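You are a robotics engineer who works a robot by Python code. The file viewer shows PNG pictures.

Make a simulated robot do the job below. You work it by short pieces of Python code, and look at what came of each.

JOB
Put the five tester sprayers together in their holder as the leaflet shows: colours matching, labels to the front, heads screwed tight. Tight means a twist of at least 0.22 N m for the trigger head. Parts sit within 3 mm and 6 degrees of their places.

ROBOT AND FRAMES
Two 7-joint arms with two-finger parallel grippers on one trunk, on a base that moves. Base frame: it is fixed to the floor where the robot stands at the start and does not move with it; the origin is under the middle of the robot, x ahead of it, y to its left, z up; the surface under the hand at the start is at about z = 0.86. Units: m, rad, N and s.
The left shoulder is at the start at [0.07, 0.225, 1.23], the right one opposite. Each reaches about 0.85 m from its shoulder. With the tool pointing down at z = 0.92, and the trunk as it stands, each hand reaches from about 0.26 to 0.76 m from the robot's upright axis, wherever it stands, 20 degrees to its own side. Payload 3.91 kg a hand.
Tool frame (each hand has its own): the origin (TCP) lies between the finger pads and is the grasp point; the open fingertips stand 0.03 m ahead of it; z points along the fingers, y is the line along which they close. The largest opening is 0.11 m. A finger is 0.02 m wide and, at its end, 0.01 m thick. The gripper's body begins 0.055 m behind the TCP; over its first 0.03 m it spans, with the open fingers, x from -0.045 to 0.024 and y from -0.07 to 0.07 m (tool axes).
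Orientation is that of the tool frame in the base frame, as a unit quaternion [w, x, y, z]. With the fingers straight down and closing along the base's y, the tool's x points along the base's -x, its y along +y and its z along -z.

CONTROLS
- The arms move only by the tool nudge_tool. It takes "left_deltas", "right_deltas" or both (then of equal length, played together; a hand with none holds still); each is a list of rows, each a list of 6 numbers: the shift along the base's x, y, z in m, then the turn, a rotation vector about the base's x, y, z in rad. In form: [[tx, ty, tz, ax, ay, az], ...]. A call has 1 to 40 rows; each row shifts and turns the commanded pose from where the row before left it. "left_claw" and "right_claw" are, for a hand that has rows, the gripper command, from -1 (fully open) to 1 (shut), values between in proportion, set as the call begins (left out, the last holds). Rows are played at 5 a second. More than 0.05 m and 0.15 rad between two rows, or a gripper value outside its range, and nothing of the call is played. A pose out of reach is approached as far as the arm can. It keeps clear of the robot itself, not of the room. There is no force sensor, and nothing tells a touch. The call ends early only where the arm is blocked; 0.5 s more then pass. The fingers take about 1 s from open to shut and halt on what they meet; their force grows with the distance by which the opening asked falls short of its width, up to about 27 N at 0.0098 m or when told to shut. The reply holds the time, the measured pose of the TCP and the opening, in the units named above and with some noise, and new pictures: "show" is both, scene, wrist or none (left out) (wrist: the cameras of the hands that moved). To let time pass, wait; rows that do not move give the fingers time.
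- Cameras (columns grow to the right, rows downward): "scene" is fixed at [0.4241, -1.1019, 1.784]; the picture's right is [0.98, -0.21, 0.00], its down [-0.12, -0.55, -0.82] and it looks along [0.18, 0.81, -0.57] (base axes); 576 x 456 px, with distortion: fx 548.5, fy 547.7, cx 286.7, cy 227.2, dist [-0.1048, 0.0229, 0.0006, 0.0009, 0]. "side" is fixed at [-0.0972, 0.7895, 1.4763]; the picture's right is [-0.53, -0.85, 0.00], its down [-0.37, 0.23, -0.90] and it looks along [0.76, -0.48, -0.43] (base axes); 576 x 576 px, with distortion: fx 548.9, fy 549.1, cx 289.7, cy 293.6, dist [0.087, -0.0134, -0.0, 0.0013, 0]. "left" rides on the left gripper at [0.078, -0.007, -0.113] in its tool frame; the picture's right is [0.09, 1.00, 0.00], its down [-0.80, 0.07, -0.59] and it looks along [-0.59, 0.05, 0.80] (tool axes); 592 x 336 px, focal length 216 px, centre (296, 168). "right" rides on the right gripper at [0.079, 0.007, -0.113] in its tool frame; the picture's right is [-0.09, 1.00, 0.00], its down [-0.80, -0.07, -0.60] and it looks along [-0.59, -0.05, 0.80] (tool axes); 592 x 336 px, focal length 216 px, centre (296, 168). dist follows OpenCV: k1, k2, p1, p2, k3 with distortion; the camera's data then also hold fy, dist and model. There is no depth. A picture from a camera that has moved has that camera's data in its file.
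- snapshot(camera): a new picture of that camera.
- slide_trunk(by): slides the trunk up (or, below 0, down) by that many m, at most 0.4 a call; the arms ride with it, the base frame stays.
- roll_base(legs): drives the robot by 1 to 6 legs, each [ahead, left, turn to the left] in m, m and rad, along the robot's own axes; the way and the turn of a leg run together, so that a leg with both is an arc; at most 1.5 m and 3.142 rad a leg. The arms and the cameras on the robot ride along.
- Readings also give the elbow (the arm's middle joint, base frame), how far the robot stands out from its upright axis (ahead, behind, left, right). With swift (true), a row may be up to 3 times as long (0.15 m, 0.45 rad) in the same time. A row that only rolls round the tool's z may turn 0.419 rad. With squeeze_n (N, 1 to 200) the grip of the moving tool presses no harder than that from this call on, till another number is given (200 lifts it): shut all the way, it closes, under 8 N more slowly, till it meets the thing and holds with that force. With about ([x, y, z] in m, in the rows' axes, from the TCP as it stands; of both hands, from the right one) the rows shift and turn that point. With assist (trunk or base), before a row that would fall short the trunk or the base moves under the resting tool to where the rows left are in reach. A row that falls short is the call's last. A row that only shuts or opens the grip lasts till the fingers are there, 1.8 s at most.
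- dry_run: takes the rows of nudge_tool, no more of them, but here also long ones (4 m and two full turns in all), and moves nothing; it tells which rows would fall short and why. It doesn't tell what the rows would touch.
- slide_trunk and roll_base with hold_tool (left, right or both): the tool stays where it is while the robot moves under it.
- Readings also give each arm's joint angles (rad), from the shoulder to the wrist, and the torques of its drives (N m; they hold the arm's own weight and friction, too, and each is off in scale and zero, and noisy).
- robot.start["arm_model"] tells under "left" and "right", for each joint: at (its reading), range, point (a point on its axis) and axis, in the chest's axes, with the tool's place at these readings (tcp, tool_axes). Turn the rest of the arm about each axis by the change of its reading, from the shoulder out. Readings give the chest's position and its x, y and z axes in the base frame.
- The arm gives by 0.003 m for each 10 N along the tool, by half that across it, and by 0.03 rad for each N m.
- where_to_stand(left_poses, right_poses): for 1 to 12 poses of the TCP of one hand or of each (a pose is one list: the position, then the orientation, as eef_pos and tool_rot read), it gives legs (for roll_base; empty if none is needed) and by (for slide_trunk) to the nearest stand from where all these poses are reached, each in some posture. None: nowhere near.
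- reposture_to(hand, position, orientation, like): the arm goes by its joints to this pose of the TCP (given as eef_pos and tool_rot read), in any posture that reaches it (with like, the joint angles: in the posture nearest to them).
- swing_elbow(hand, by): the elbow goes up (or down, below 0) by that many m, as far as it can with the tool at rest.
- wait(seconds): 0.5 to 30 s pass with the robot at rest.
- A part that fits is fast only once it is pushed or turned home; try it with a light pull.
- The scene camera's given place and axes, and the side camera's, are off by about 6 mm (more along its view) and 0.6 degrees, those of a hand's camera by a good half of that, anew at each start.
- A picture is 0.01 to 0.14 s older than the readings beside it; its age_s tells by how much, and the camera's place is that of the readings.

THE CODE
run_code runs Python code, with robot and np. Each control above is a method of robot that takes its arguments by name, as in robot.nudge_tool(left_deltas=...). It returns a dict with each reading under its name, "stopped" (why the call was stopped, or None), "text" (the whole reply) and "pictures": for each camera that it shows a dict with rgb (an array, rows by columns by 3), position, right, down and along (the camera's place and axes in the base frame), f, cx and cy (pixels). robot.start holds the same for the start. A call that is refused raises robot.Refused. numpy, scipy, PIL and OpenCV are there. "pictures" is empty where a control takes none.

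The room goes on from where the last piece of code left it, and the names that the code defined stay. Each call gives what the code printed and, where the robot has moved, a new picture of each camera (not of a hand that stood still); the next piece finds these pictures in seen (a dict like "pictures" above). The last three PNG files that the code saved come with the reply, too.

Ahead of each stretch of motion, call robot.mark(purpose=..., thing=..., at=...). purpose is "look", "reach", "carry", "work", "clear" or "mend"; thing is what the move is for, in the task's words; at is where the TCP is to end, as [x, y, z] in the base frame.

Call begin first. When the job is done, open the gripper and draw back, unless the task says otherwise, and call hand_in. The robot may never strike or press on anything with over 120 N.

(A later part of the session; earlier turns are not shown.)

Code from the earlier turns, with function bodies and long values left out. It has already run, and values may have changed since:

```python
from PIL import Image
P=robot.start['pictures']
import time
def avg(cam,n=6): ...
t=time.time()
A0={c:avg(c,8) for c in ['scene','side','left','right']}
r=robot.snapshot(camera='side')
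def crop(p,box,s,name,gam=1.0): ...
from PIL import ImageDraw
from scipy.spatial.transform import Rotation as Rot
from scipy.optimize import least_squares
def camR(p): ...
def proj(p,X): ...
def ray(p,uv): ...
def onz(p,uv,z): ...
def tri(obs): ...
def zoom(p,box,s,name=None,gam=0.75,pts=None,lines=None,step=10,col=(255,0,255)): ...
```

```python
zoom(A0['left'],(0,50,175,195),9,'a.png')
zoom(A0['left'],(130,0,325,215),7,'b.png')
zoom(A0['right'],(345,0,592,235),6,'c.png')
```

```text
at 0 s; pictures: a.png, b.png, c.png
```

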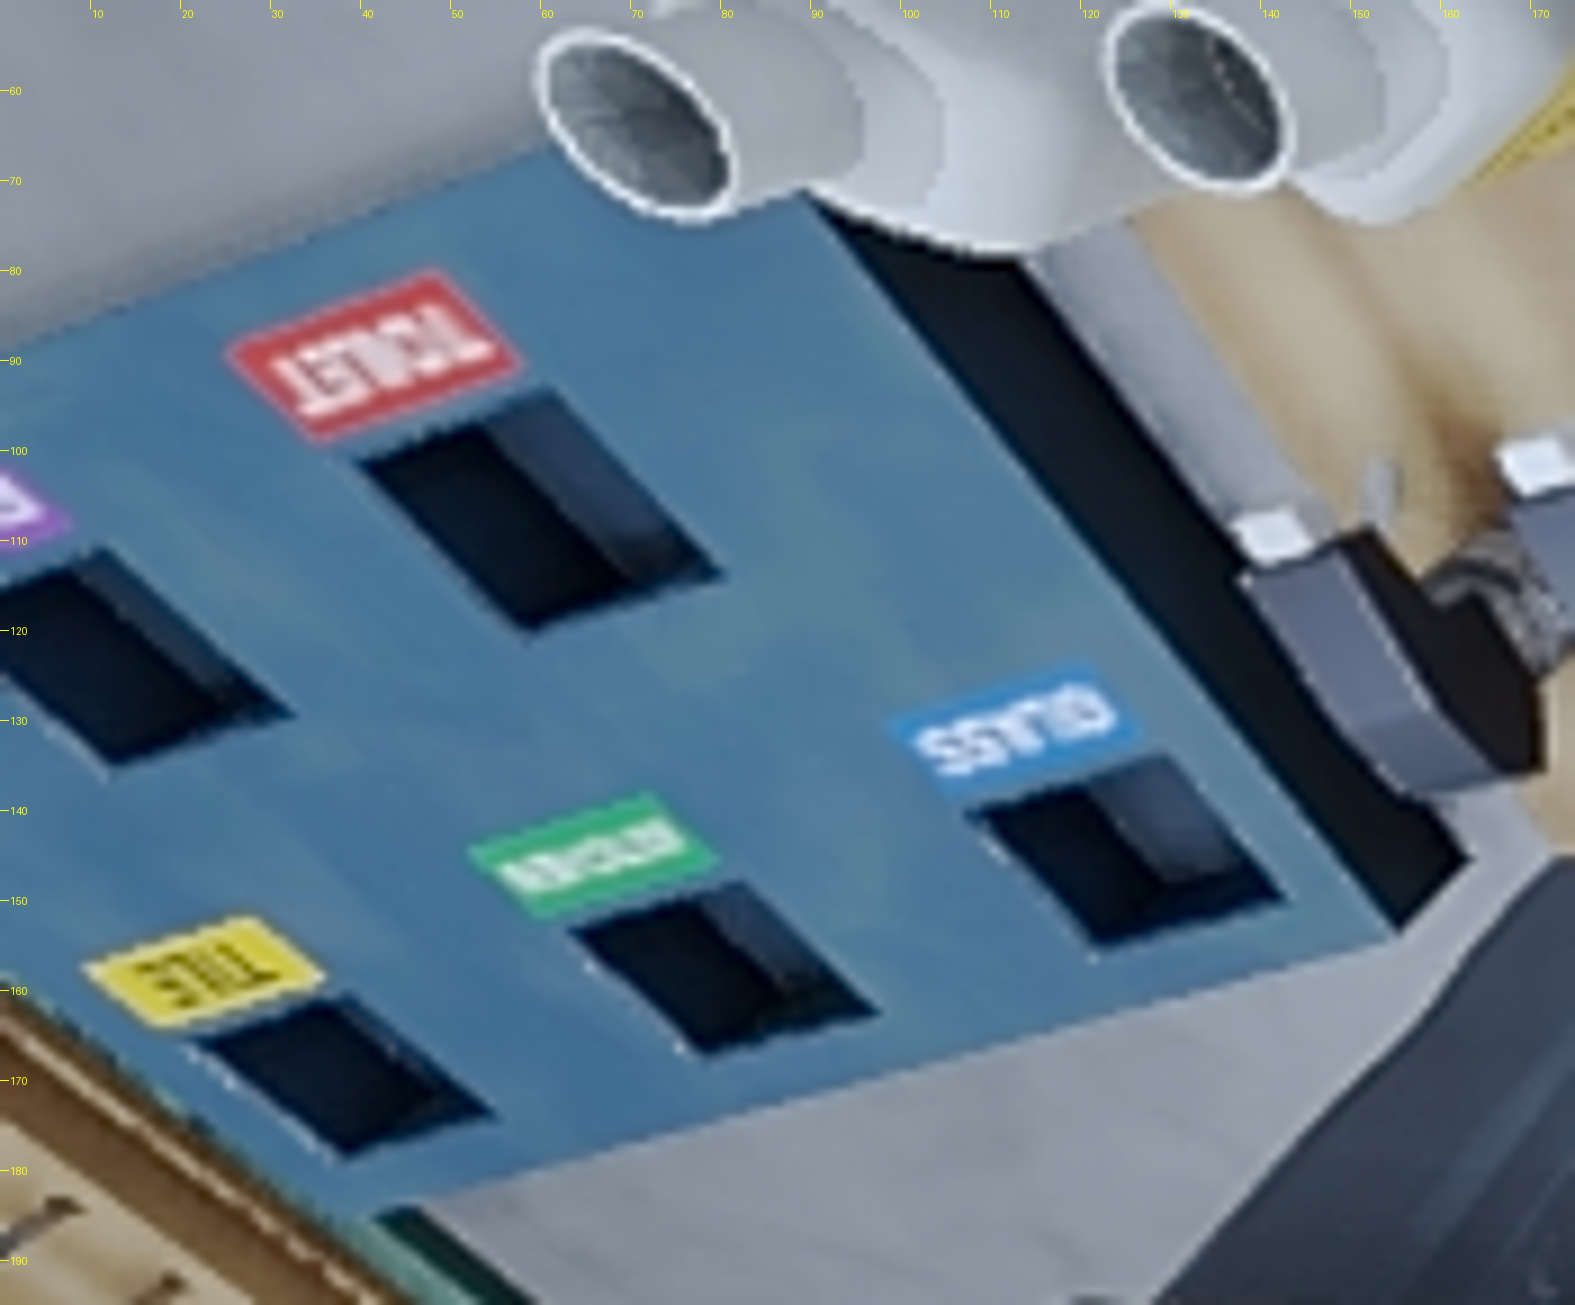

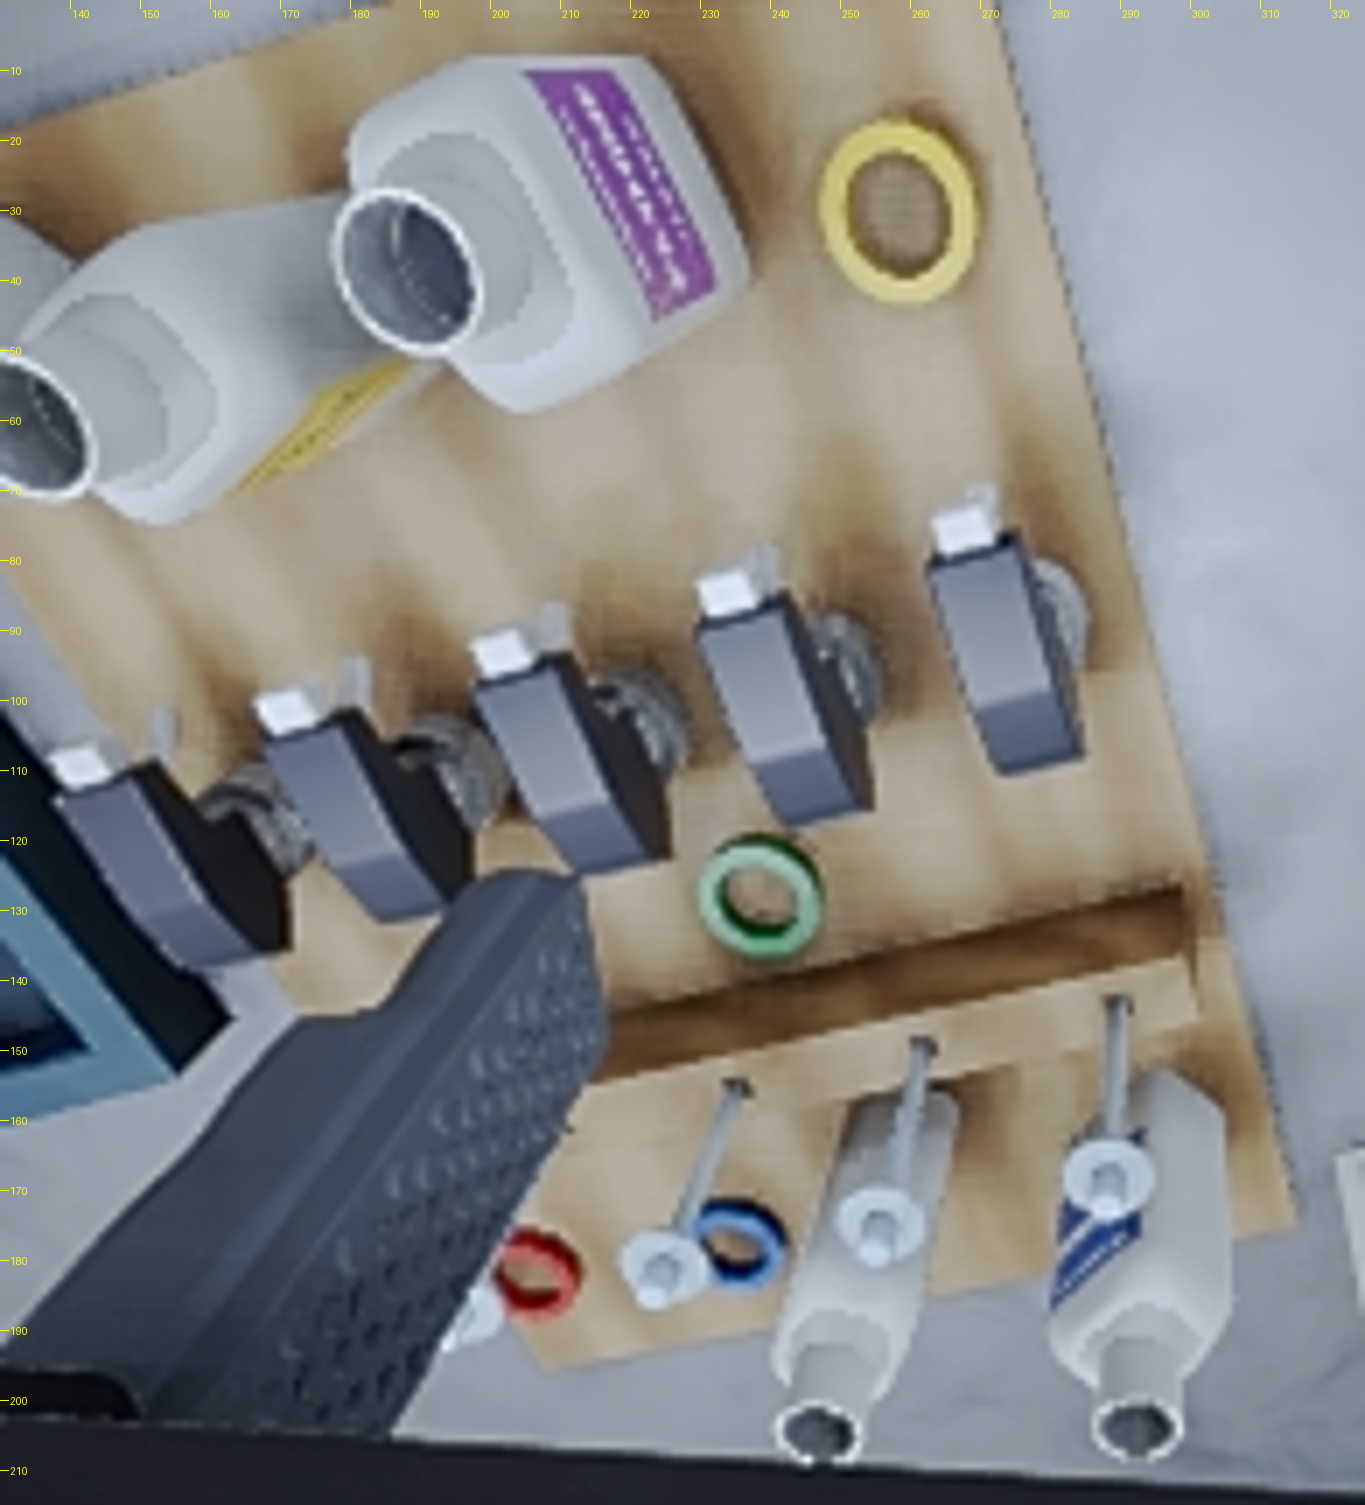

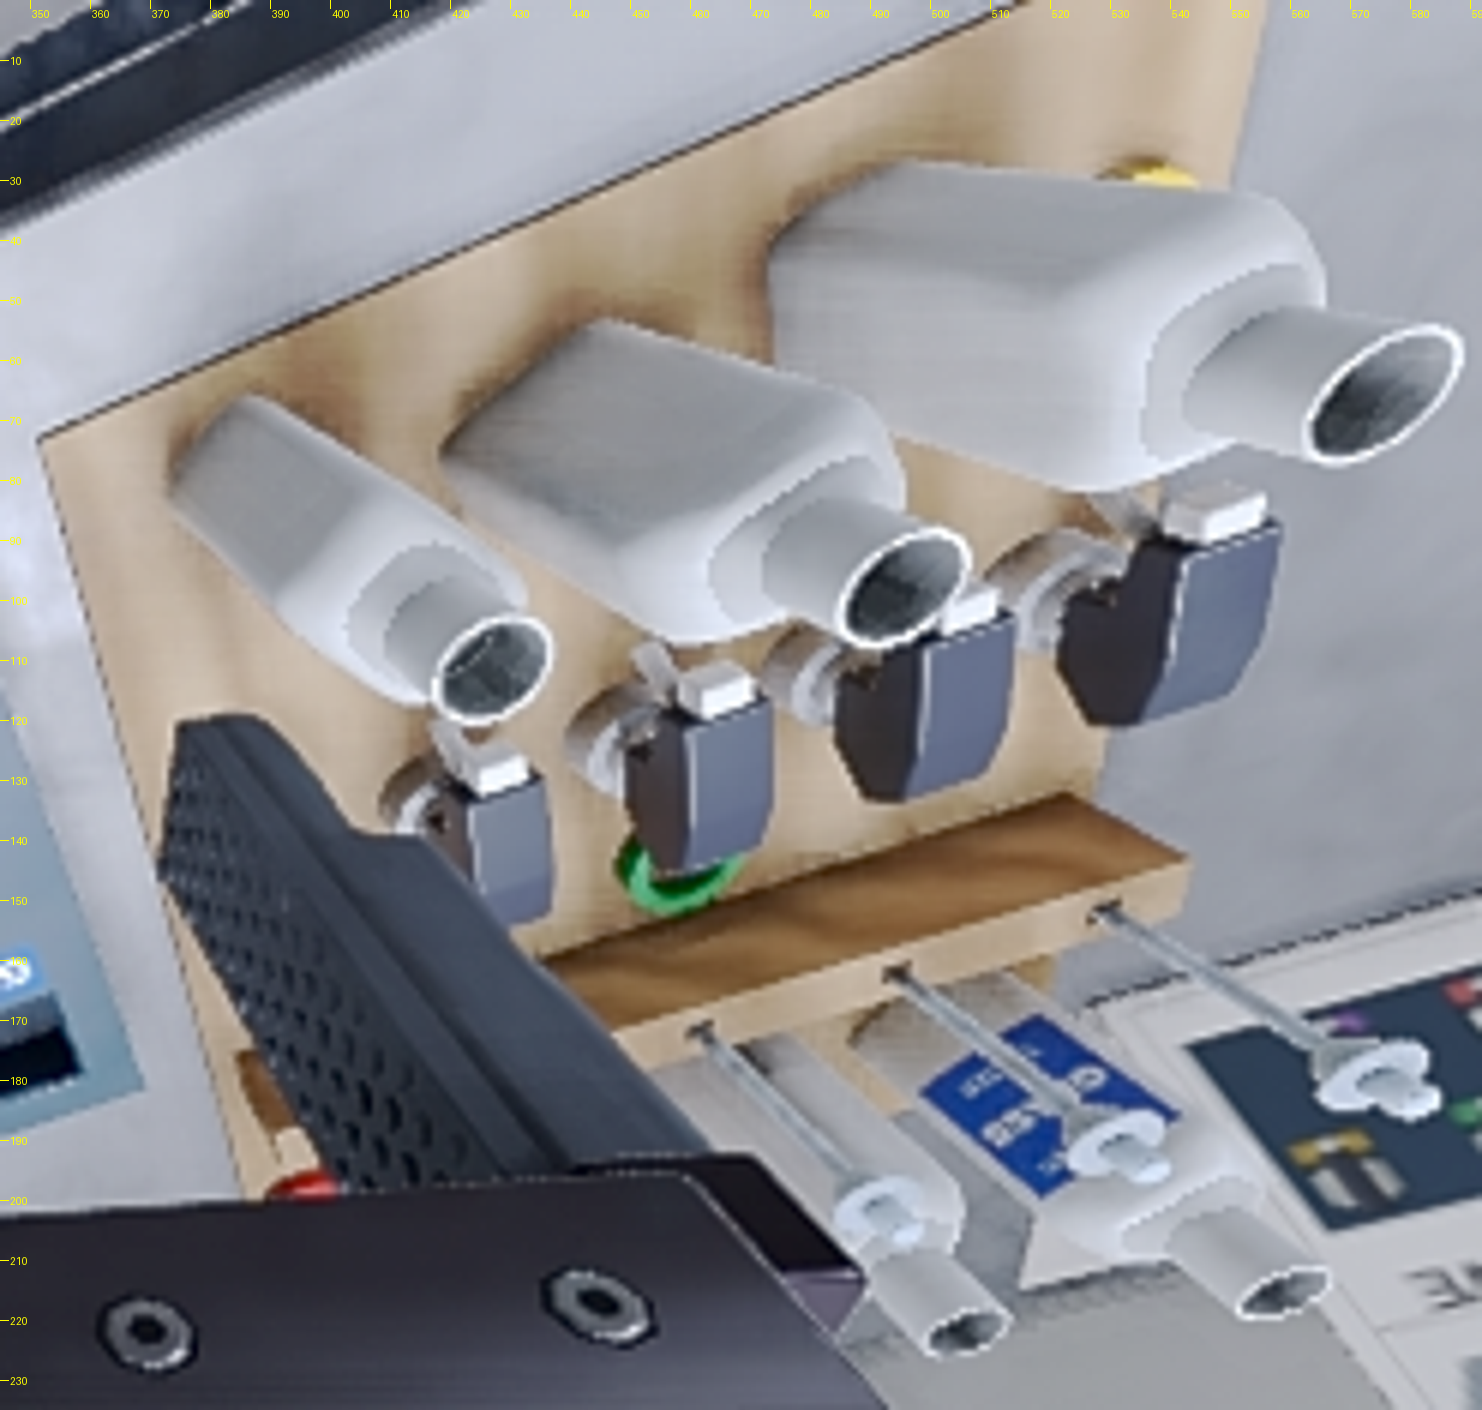

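```python
zoom(A0['scene'],(178,150,372,302),8,'a.png')
zoom(A0['side'],(232,250,392,400),9,'b.png')
zoom(A0['side'],(360,280,495,440),9,'c.png')
```

```text
at 0 s; pictures: a.png, b.png, c.png
```

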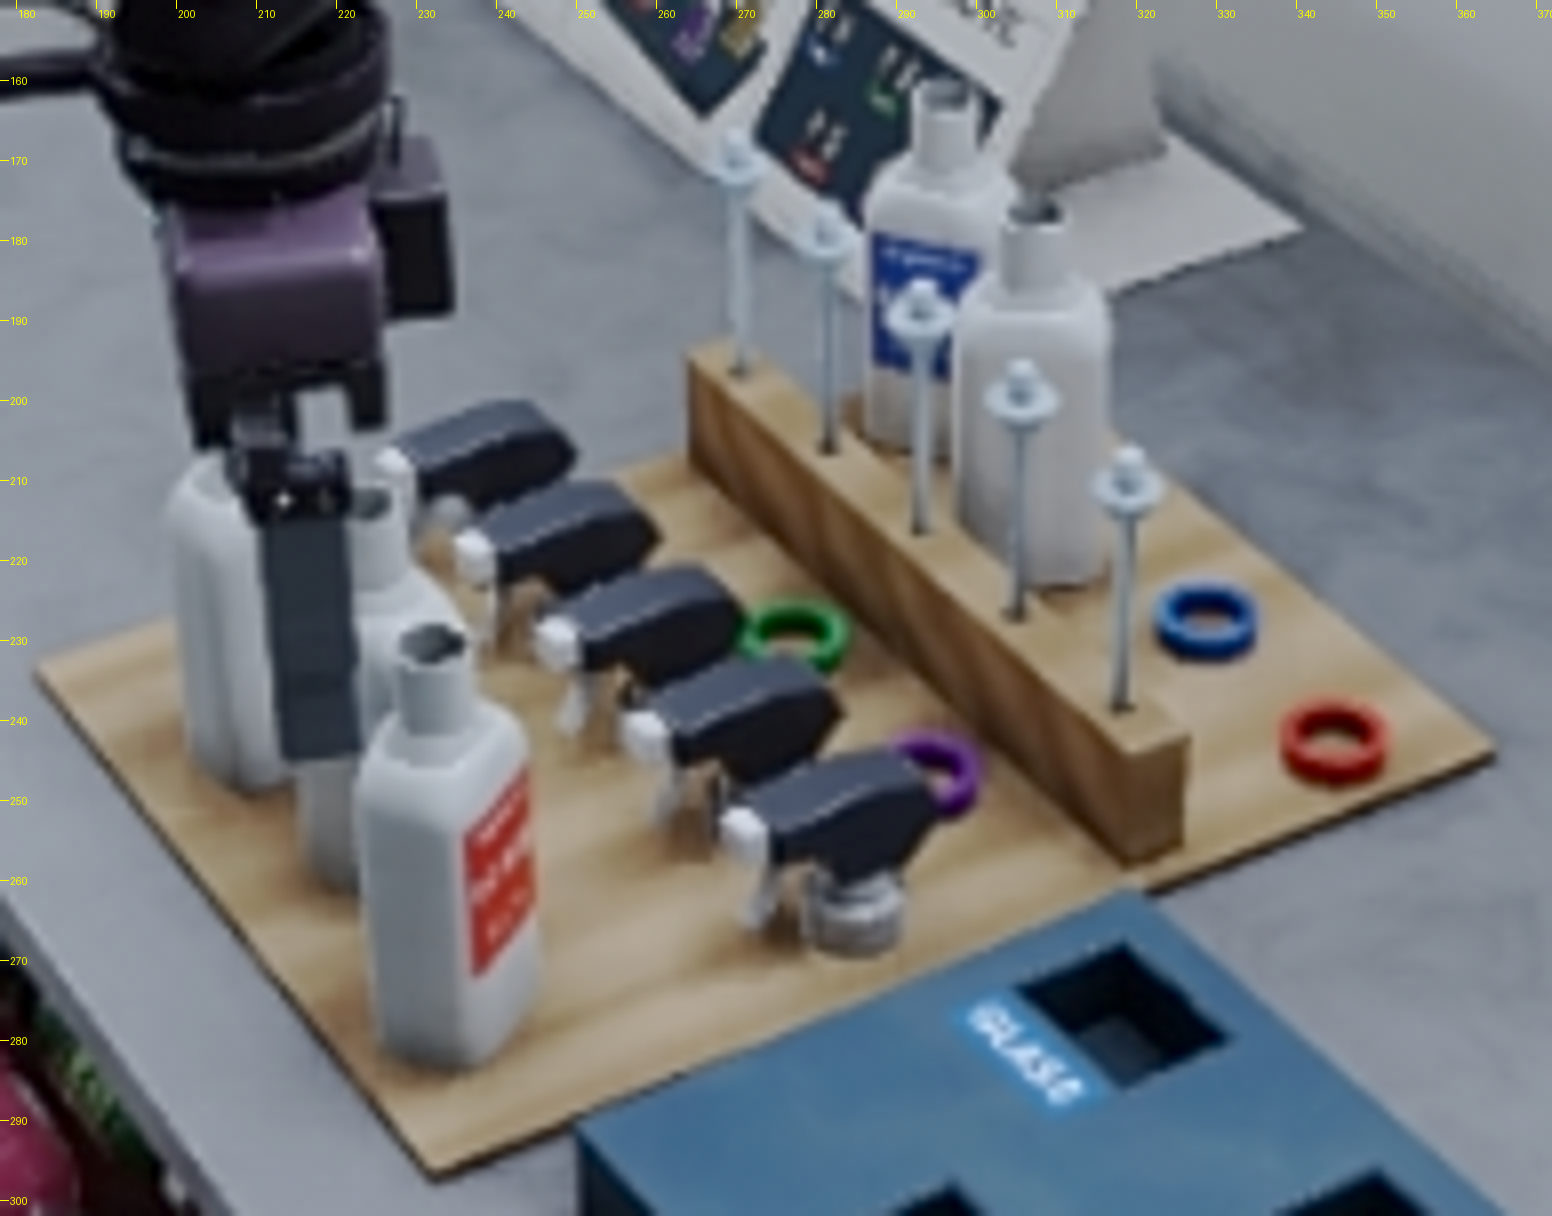

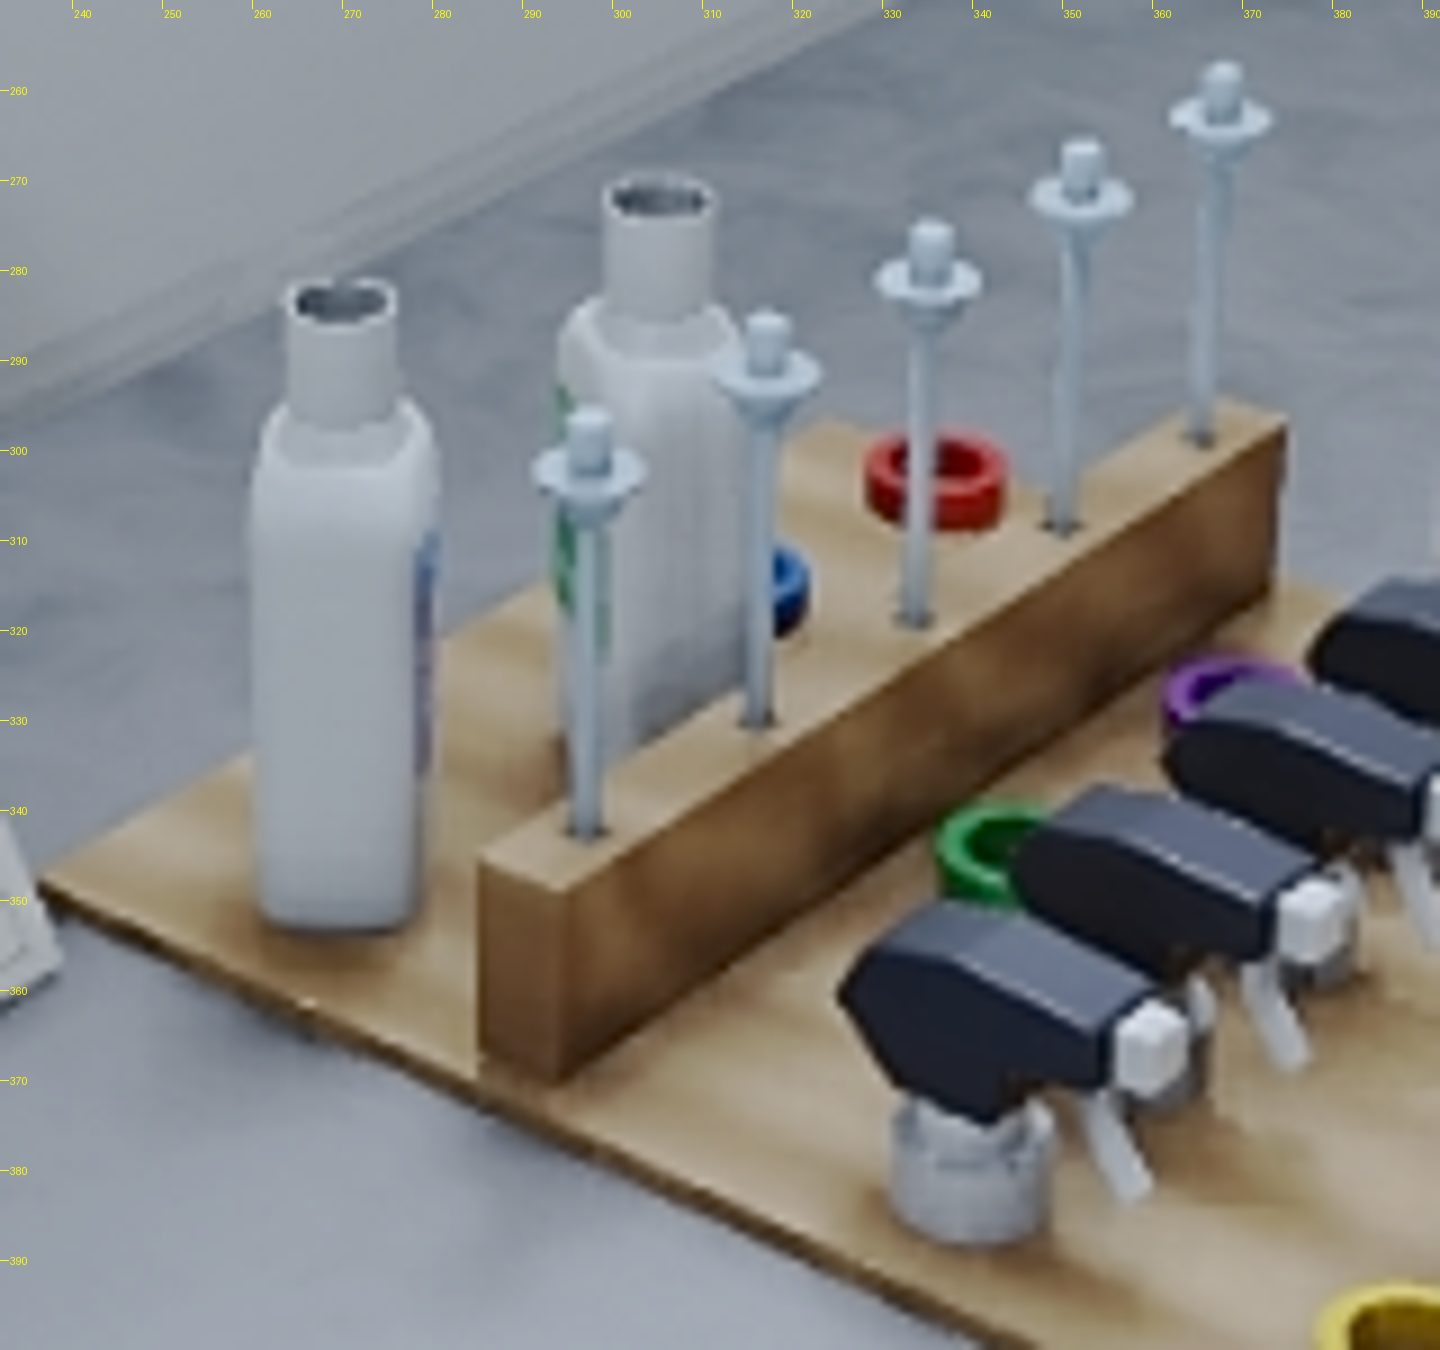

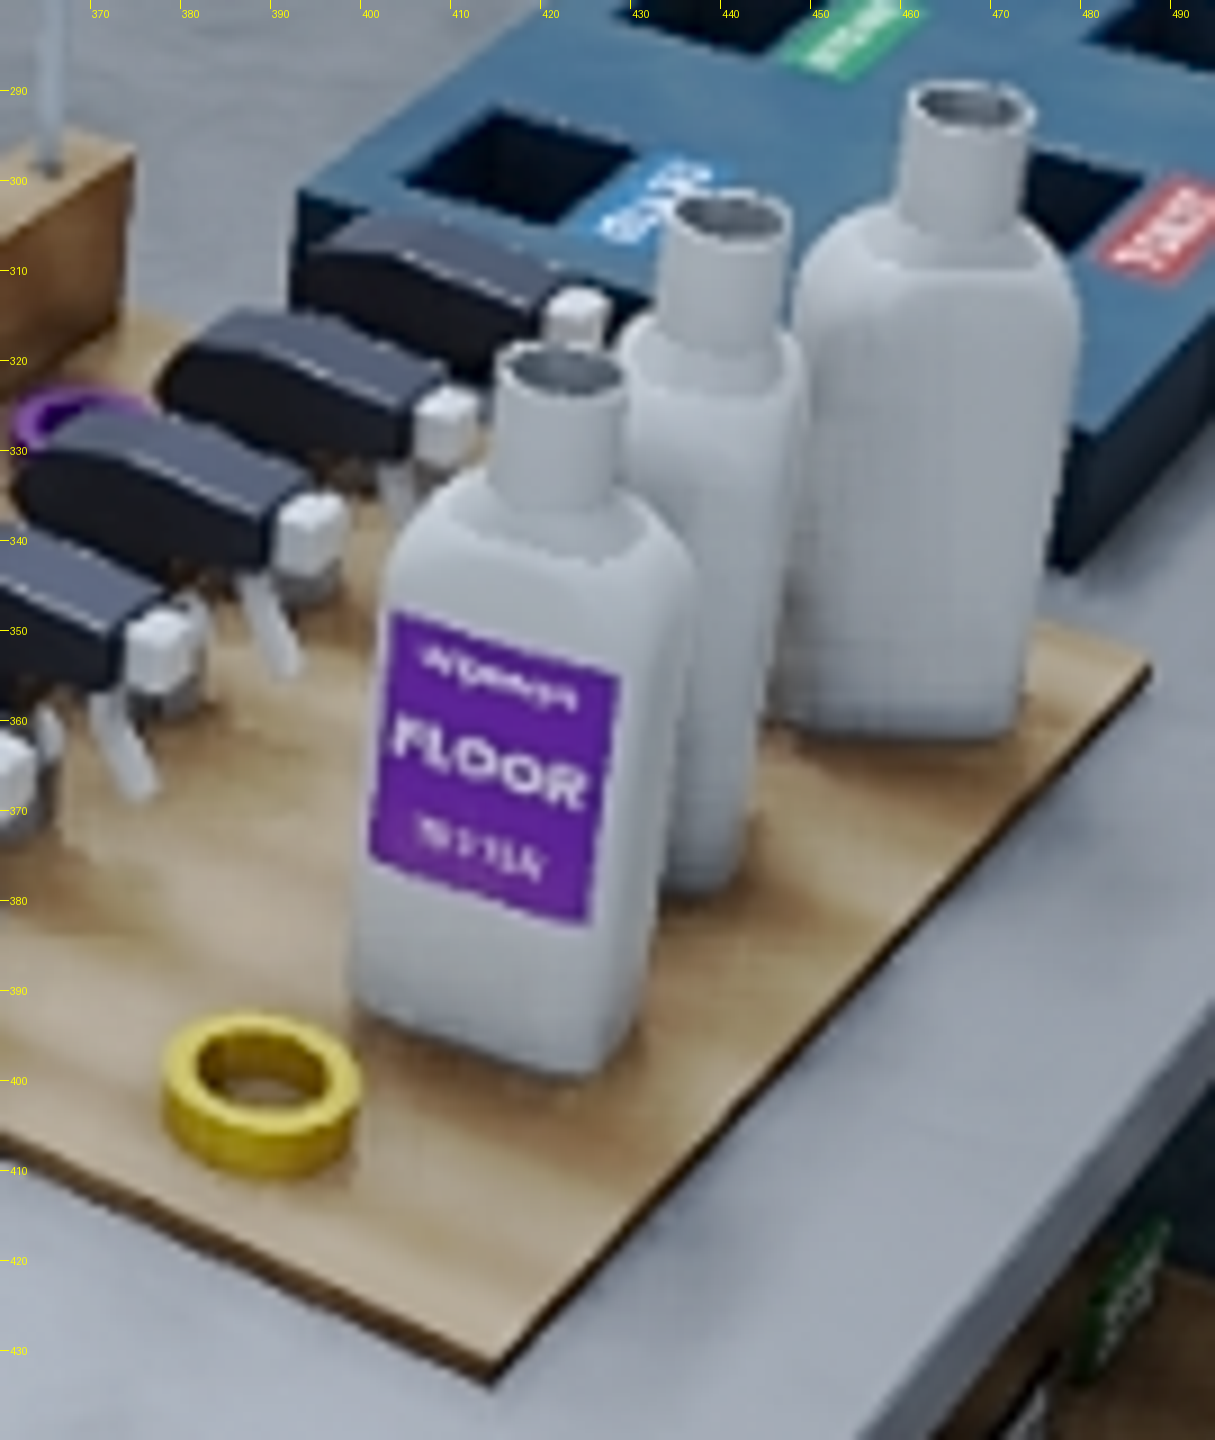

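```python
OBS={c:{} for c in A0}
def add(c,off,s,d,O=None):
    O=OBS if O is None else O
    for k,v in d.items(): O.setdefault(c,{})[k]=np.array(off)+np.array(v)/s
def well(n,**kw): return {n+'_'+k:v for k,v in kw.items()}
add('scene',(240,250),8,{**well('hold',BL=(637,86),FL=(80,325),FR=(808,1122),BR=(1416,772)),'holdb_FR':(800,1216),'holdb_FL':(83,415),
 **well('blue',FL=(518,188),BL=(629,141),BR=(738,239),FR=(628,290)),**well('green',FL=(771,421),BL=(881,368),BR=(1008,478),FR=(893,538)),
 **well('yellow',FL=(1057,690),BL=(1172,622),BR=(1317,752),FR=(1201,823)),**well('red',FL=(337,438),BL=(456,381),BR=(571,494),FR=(451,556)),**well('purple',FL=(592,707),BL=(719,642),BR=(853,773),FR=(728,843))})
add('side',(380,245),9,{**well('hold',BL=(117,505),BR=(668,102),FR=(1375,261),FL=(906,753)),
 **well('blue',BL=(219,494),BR=(318,423),FR=(460,462),FL=(362,540)),**well('green',BL=(434,331),BR=(518,268),FR=(658,303),FL=(579,373)),
 **well('yellow',BL=(624,187),BR=(698,133),FR=(833,165),FL=(762,223)),**well('purple',BL=(902,355),BR=(981,288),FR=(1133,327),FL=(1067,397)),'red_FR':(968,492),'holdb_FL':(888,888)})
add('right',(195,85),8,{**well('hold',FL=(1164,148),BL=(1394,771)),'holdb_FL':(1140,95),**well('red',FL=(902,415),BL=(967,549),BR=(768,633),FR=(692,506)),
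 **well('purple',FL=(469,601),BL=(552,715),BR=(378,785),FR=(292,675)),**well('blue',FL=(1271,643),BL=(1313,750),BR=(1122,818),FR=(1069,713)),**well('green',FL=(850,797),BL=(909,891),BR=(741,950),FR=(675,861))})
add('left',(0,50),9,{**well('red',FL=(549,386),BL=(727,575),BR=(528,637),FR=(354,460)),**well('purple',FL=(104,546),BL=(299,715),BR=(113,772)),
 **well('blue',FL=(1166,753),BL=(1290,902),BR=(1099,951),FR=(962,813)),**well('green',FL=(741,880),BL=(882,1014),BR=(701,1058),FR=(565,930)),
 **well('yellow',FL=(347,993),BL=(499,1115),BR=(341,1162),FR=(189,1042)),'hold_BL':(1399,934),'neck_red':(636,126),'neck_yellow':(1199,96)})
add('left',(130,0),7,dict(neck_purple=(407,272),neck_green=(818,1433),neck_blue=(1137,1428),ring_yellow=(898,212),ring_green=(761,900),ring_blue=(739,1250),ring_red=(534,1280),
 fl1=(1108,1176),fl2=(881,1222),fl3=(663,1267),ho1=(1118,1003),ho2=(923,1045),ho3=(737,1087),tray_BL=(1297,1222),tray_BR=(549,1370),blk_FL=(1186,957),blk_BL=(1199,1016)))
add('right',(345,0),6,dict(neck_red=(492,670),neck_yellow=(905,587),neck_purple=(1384,394),neck_green=(968,1332),neck_blue=(1284,1291),tray_FR=(38,440),ho1=(1104,910),ho2=(896,971),ho3=(701,1030),fl1=(1373,1076),fl2=(1117,1143),fl3=(878,1206),blk_FL=(1189,858)))
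add('scene',(178,150),8,dict(neck_red=(433,644),neck_green=(1036,213),neck_blue=(942,95),tray_FL=(34,673),tray_FR=(435,1176),tray_BR=(1496,752),fl1=(738,161),fl2=(827,236),fl3=(921,314),fl4=(1022,398),fl5=(1128,486),
 ho1=(740,372),ho2=(828,448),ho3=(920,529),ho4=(1018,615),ho5=(1122,706),blk_FL=(686,356),blk_FR=(1128,752),blk_BR=(1189,735),ring_blue=(1206,614),ring_red=(1334,733),ring_green=(793,626)))
add('side',(232,250),9,dict(neck_blue=(341,302),neck_green=(660,200),fl1=(590,470),fl2=(768,373),fl3=(929,280),fl4=(1082,197),fl5=(1221,117),ho1=(587,832),ho2=(757,722),ho3=(914,620),ho4=(1061,526),ho5=(1200,438),tray_BL=(35,877),blk_BL=(478,853),blk_FL=(562,892),blk_FR=(1288,423),blk_BR=(1218,398),ring_red=(936,464)))
add('side',(360,280),9,dict(neck_red=(970,105),neck_yellow=(731,216),neck_purple=(565,371),ring_yellow=(263,1072),tray_FL=(492,1372),tray_FR=(1152,660)))
names=sorted({k for c in OBS for k in OBS[c] if sum(k in OBS[d] for d in OBS)>=2})
X0={k:tri([(A0[c],OBS[c][k]) for c in OBS if k in OBS[c]])[0] for k in names}
def pert(p,d):
    q=dict(p); R=camR(p)@Rot.from_rotvec(d[3:6]).as_matrix().T
    q['position']=np.asarray(p['position'])+d[:3]; q['right'],q['down'],q['along']=R; return q
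cams=list(OBS)
def res(x):
    r=[]
    for i,c in enumerate(cams):
        d=x[6*i:6*i+6]; q=pert(A0[c],d); s=1 if c in('scene','side') else .55
        r+=list(d[:3]/(0.004*s))+list(d[3:]/(0.007*s))
        ks=[k for k in names if k in OBS[c]]
        r+=list(((proj(q,[x[24+3*names.index(k):27+3*names.index(k)] for k in ks])-np.array([OBS[c][k] for k in ks]))/0.35).ravel())
    return np.array(r)
s=least_squares(res,np.r_[np.zeros(24),np.concatenate([X0[k] for k in names])],loss='soft_l1')
print(s.x[:24].reshape(4,6), np.sqrt(np.mean(s.fun**2)))
C0={c:pert(A0[c],s.x[6*i:6*i+6]) for i,c in enumerate(cams)}
X1={k:s.x[24+3*i:27+3*i] for i,k in enumerate(names)}
for k in names: print(k,X1[k])
def quat2R(q): return Rot.from_quat([q[1],q[2],q[3],q[0]]).as_matrix()
def tips(r,h):
    R=quat2R(r[h+'_tool_rot']); g=r[h+'_finger_gap']/2
    return np.array([np.array(r[h+'_eef_pos'])+R@np.array([sx*0.01,sy*(g+t),0.03]) for sy in(-1,1) for t in (0,0.01) for sx in(-1,1)])
S=robot.start
zoom(C0['side'],(295,150,415,260),12,'a.png',pts=proj(C0['side'],tips(S,'left')))
zoom(C0['left'],(150,110,440,220),5,'b.png',pts=proj(C0['left'],tips(S,'left')))
zoom(C0['right'],(150,110,440,220),5,'c.png',pts=proj(C0['right'],tips(S,'right')))
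```

```text
[[-0.0012 -0.      0.0015 -0.0068  0.0029 -0.0071]
 [-0.0042 -0.0066  0.0093 -0.0024  0.0054  0.0003]
 [-0.0008  0.0004 -0.0003 -0.0041 -0.0026 -0.0057]
 [ 0.0045  0.0007 -0.0015  0.0039 -0.0006  0.0003]] 0.5788477384856735
blk_BL [0.6857 0.2974 0.9259]
blk_BR [0.7818 0.0136 0.925 ]
blk_FL [0.6654 0.2899 0.9243]
blk_FR [0.7597 0.0086 0.9255]
blue_BL [ 0.7394 -0.0633  0.9072]
blue_BR [ 0.7595 -0.118   0.9071]
blue_FL [ 0.6992 -0.0783  0.9073]
blue_FR [ 0.7196 -0.1341  0.9076]
fl1 [0.6836 0.2715 1.0136]
fl2 [0.7036 0.2121 1.0138]
fl3 [0.7242 0.1526 1.0141]
fl4 [0.7439 0.0932 1.0137]
fl5 [0.7642 0.0341 1.0139]
green_BL [ 0.7844 -0.1839  0.9075]
green_BR [ 0.8045 -0.2386  0.9079]
green_FL [ 0.7446 -0.1996  0.9076]
green_FR [ 0.7652 -0.2538  0.9072]
ho1 [0.683  0.2717 0.925 ]
ho2 [0.7032 0.2122 0.9253]
ho3 [0.7237 0.1528 0.9256]
ho4 [0.7441 0.0935 0.9254]
ho5 [0.7644 0.0336 0.9257]
hold_BL [ 0.7488 -0.0383  0.9072]
hold_BR [ 0.8736 -0.3721  0.9072]
hold_FL [ 0.5554 -0.1113  0.9054]
hold_FR [ 0.6799 -0.4462  0.9079]
holdb_FL [ 0.5547 -0.1115  0.869 ]
neck_blue [0.764  0.2854 1.0246]
neck_green [0.7742 0.194  1.025 ]
neck_purple [0.4895 0.1381 1.0253]
neck_red [ 0.5312 -0.0201  1.0253]
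neck_yellow [0.5203 0.0623 1.0253]
purple_BL [ 0.7053 -0.2821  0.9078]
purple_BR [ 0.7258 -0.3377  0.9079]
purple_FL [ 0.6641 -0.2983  0.9081]
purple_FR [ 0.6864 -0.353   0.9067]
red_BL [ 0.6597 -0.1616  0.9075]
red_BR [ 0.6804 -0.2165  0.9076]
red_FL [ 0.6183 -0.1776  0.9076]
red_FR [ 0.6405 -0.2325  0.9064]
ring_blue [0.8256 0.1354 0.8852]
ring_green [0.6768 0.1556 0.8884]
ring_red [0.8473 0.0541 0.8868]
ring_yellow [0.4851 0.2034 0.8878]
tray_BL [0.8036 0.3475 0.8746]
tray_BR [0.9062 0.0478 0.8739]
tray_FL [0.4102 0.2122 0.8711]
tray_FR [ 0.5122 -0.0886  0.8741]
yellow_BL [ 0.8293 -0.3049  0.9085]
yellow_BR [ 0.8504 -0.3594  0.9078]
yellow_FL [ 0.7898 -0.3213  0.908 ]
yellow_FR [ 0.811  -0.3752  0.9071]
at 0 s; pictures: a.png, b.png, c.png
```

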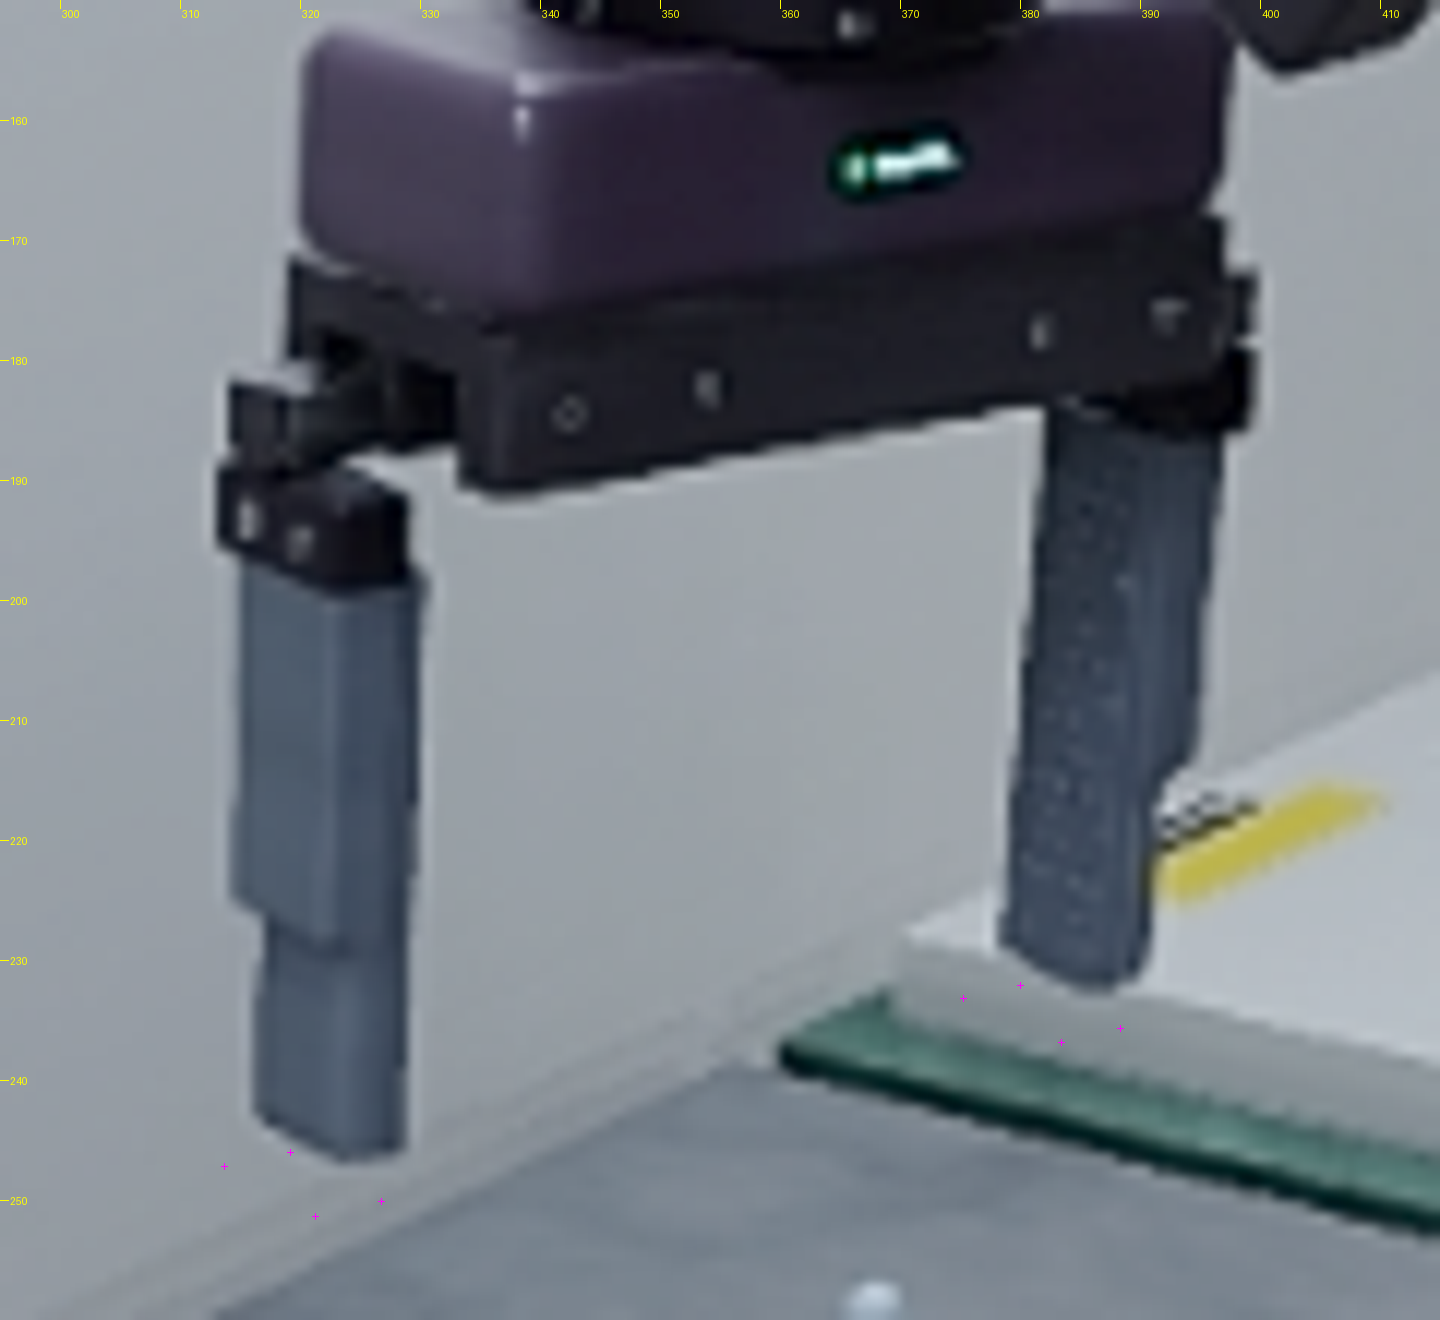

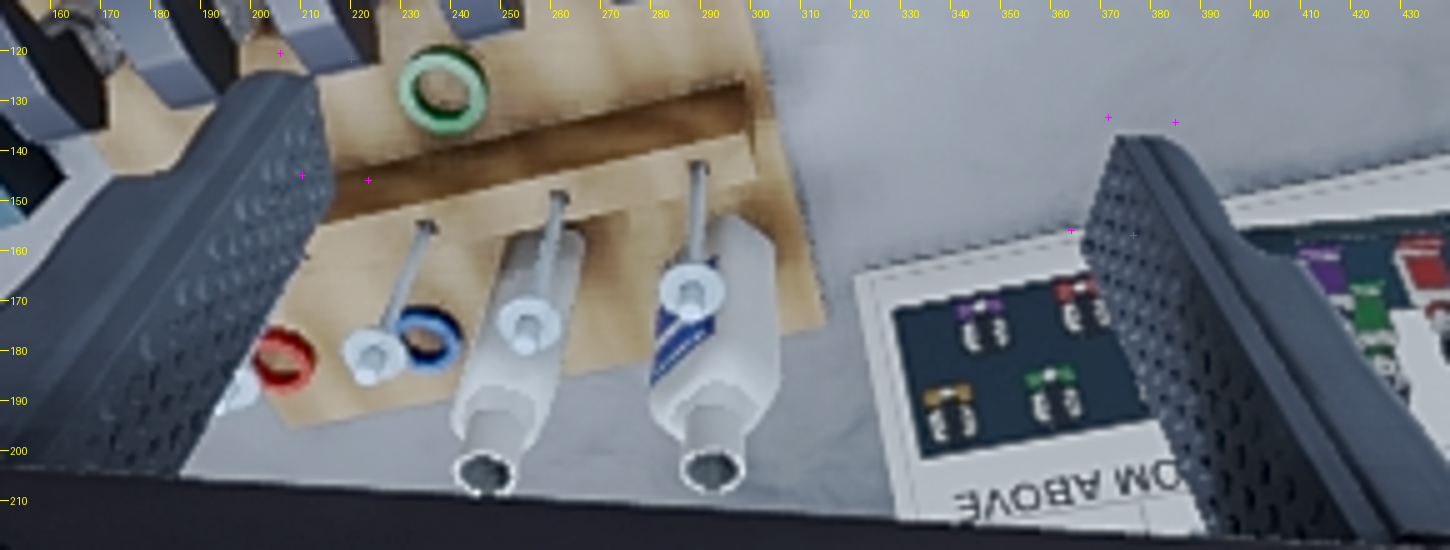

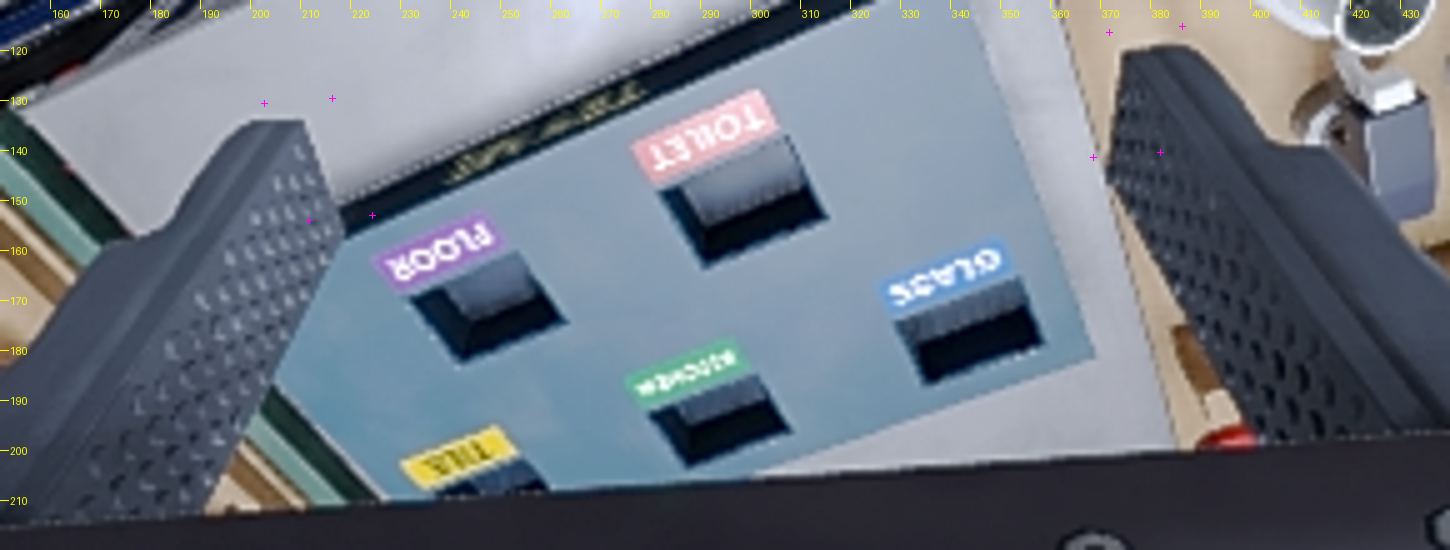

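```python
zoom(A0['scene'],(0,150,340,456),4.5,'a.png',gam=0.5,step=20)
zoom(A0['side'],(300,250,576,576),4.5,'b.png',gam=0.5,step=20)
th=np.radians(20); U=np.array([np.cos(th),np.sin(th),0]); V=np.array([-np.sin(th),np.cos(th),0])
uv=lambda X:np.array([X@U,X@V,X[2]])
for px in [(116,176),(304,438),(531,312)]:
    X=onz(C0['scene'],px,0.869); print(px,X,uv(X))
```

```text
(116, 176) [0.2092 0.6129 0.869 ] [0.4062 0.5044 0.869 ]
(304, 438) [ 0.589 -0.51   0.869] [ 0.3791 -0.6807  0.869 ]
(531, 312) [ 1.212  -0.3024  0.869 ] [ 1.0355 -0.6986  0.869 ]
at 0 s; pictures: a.png, b.png
```

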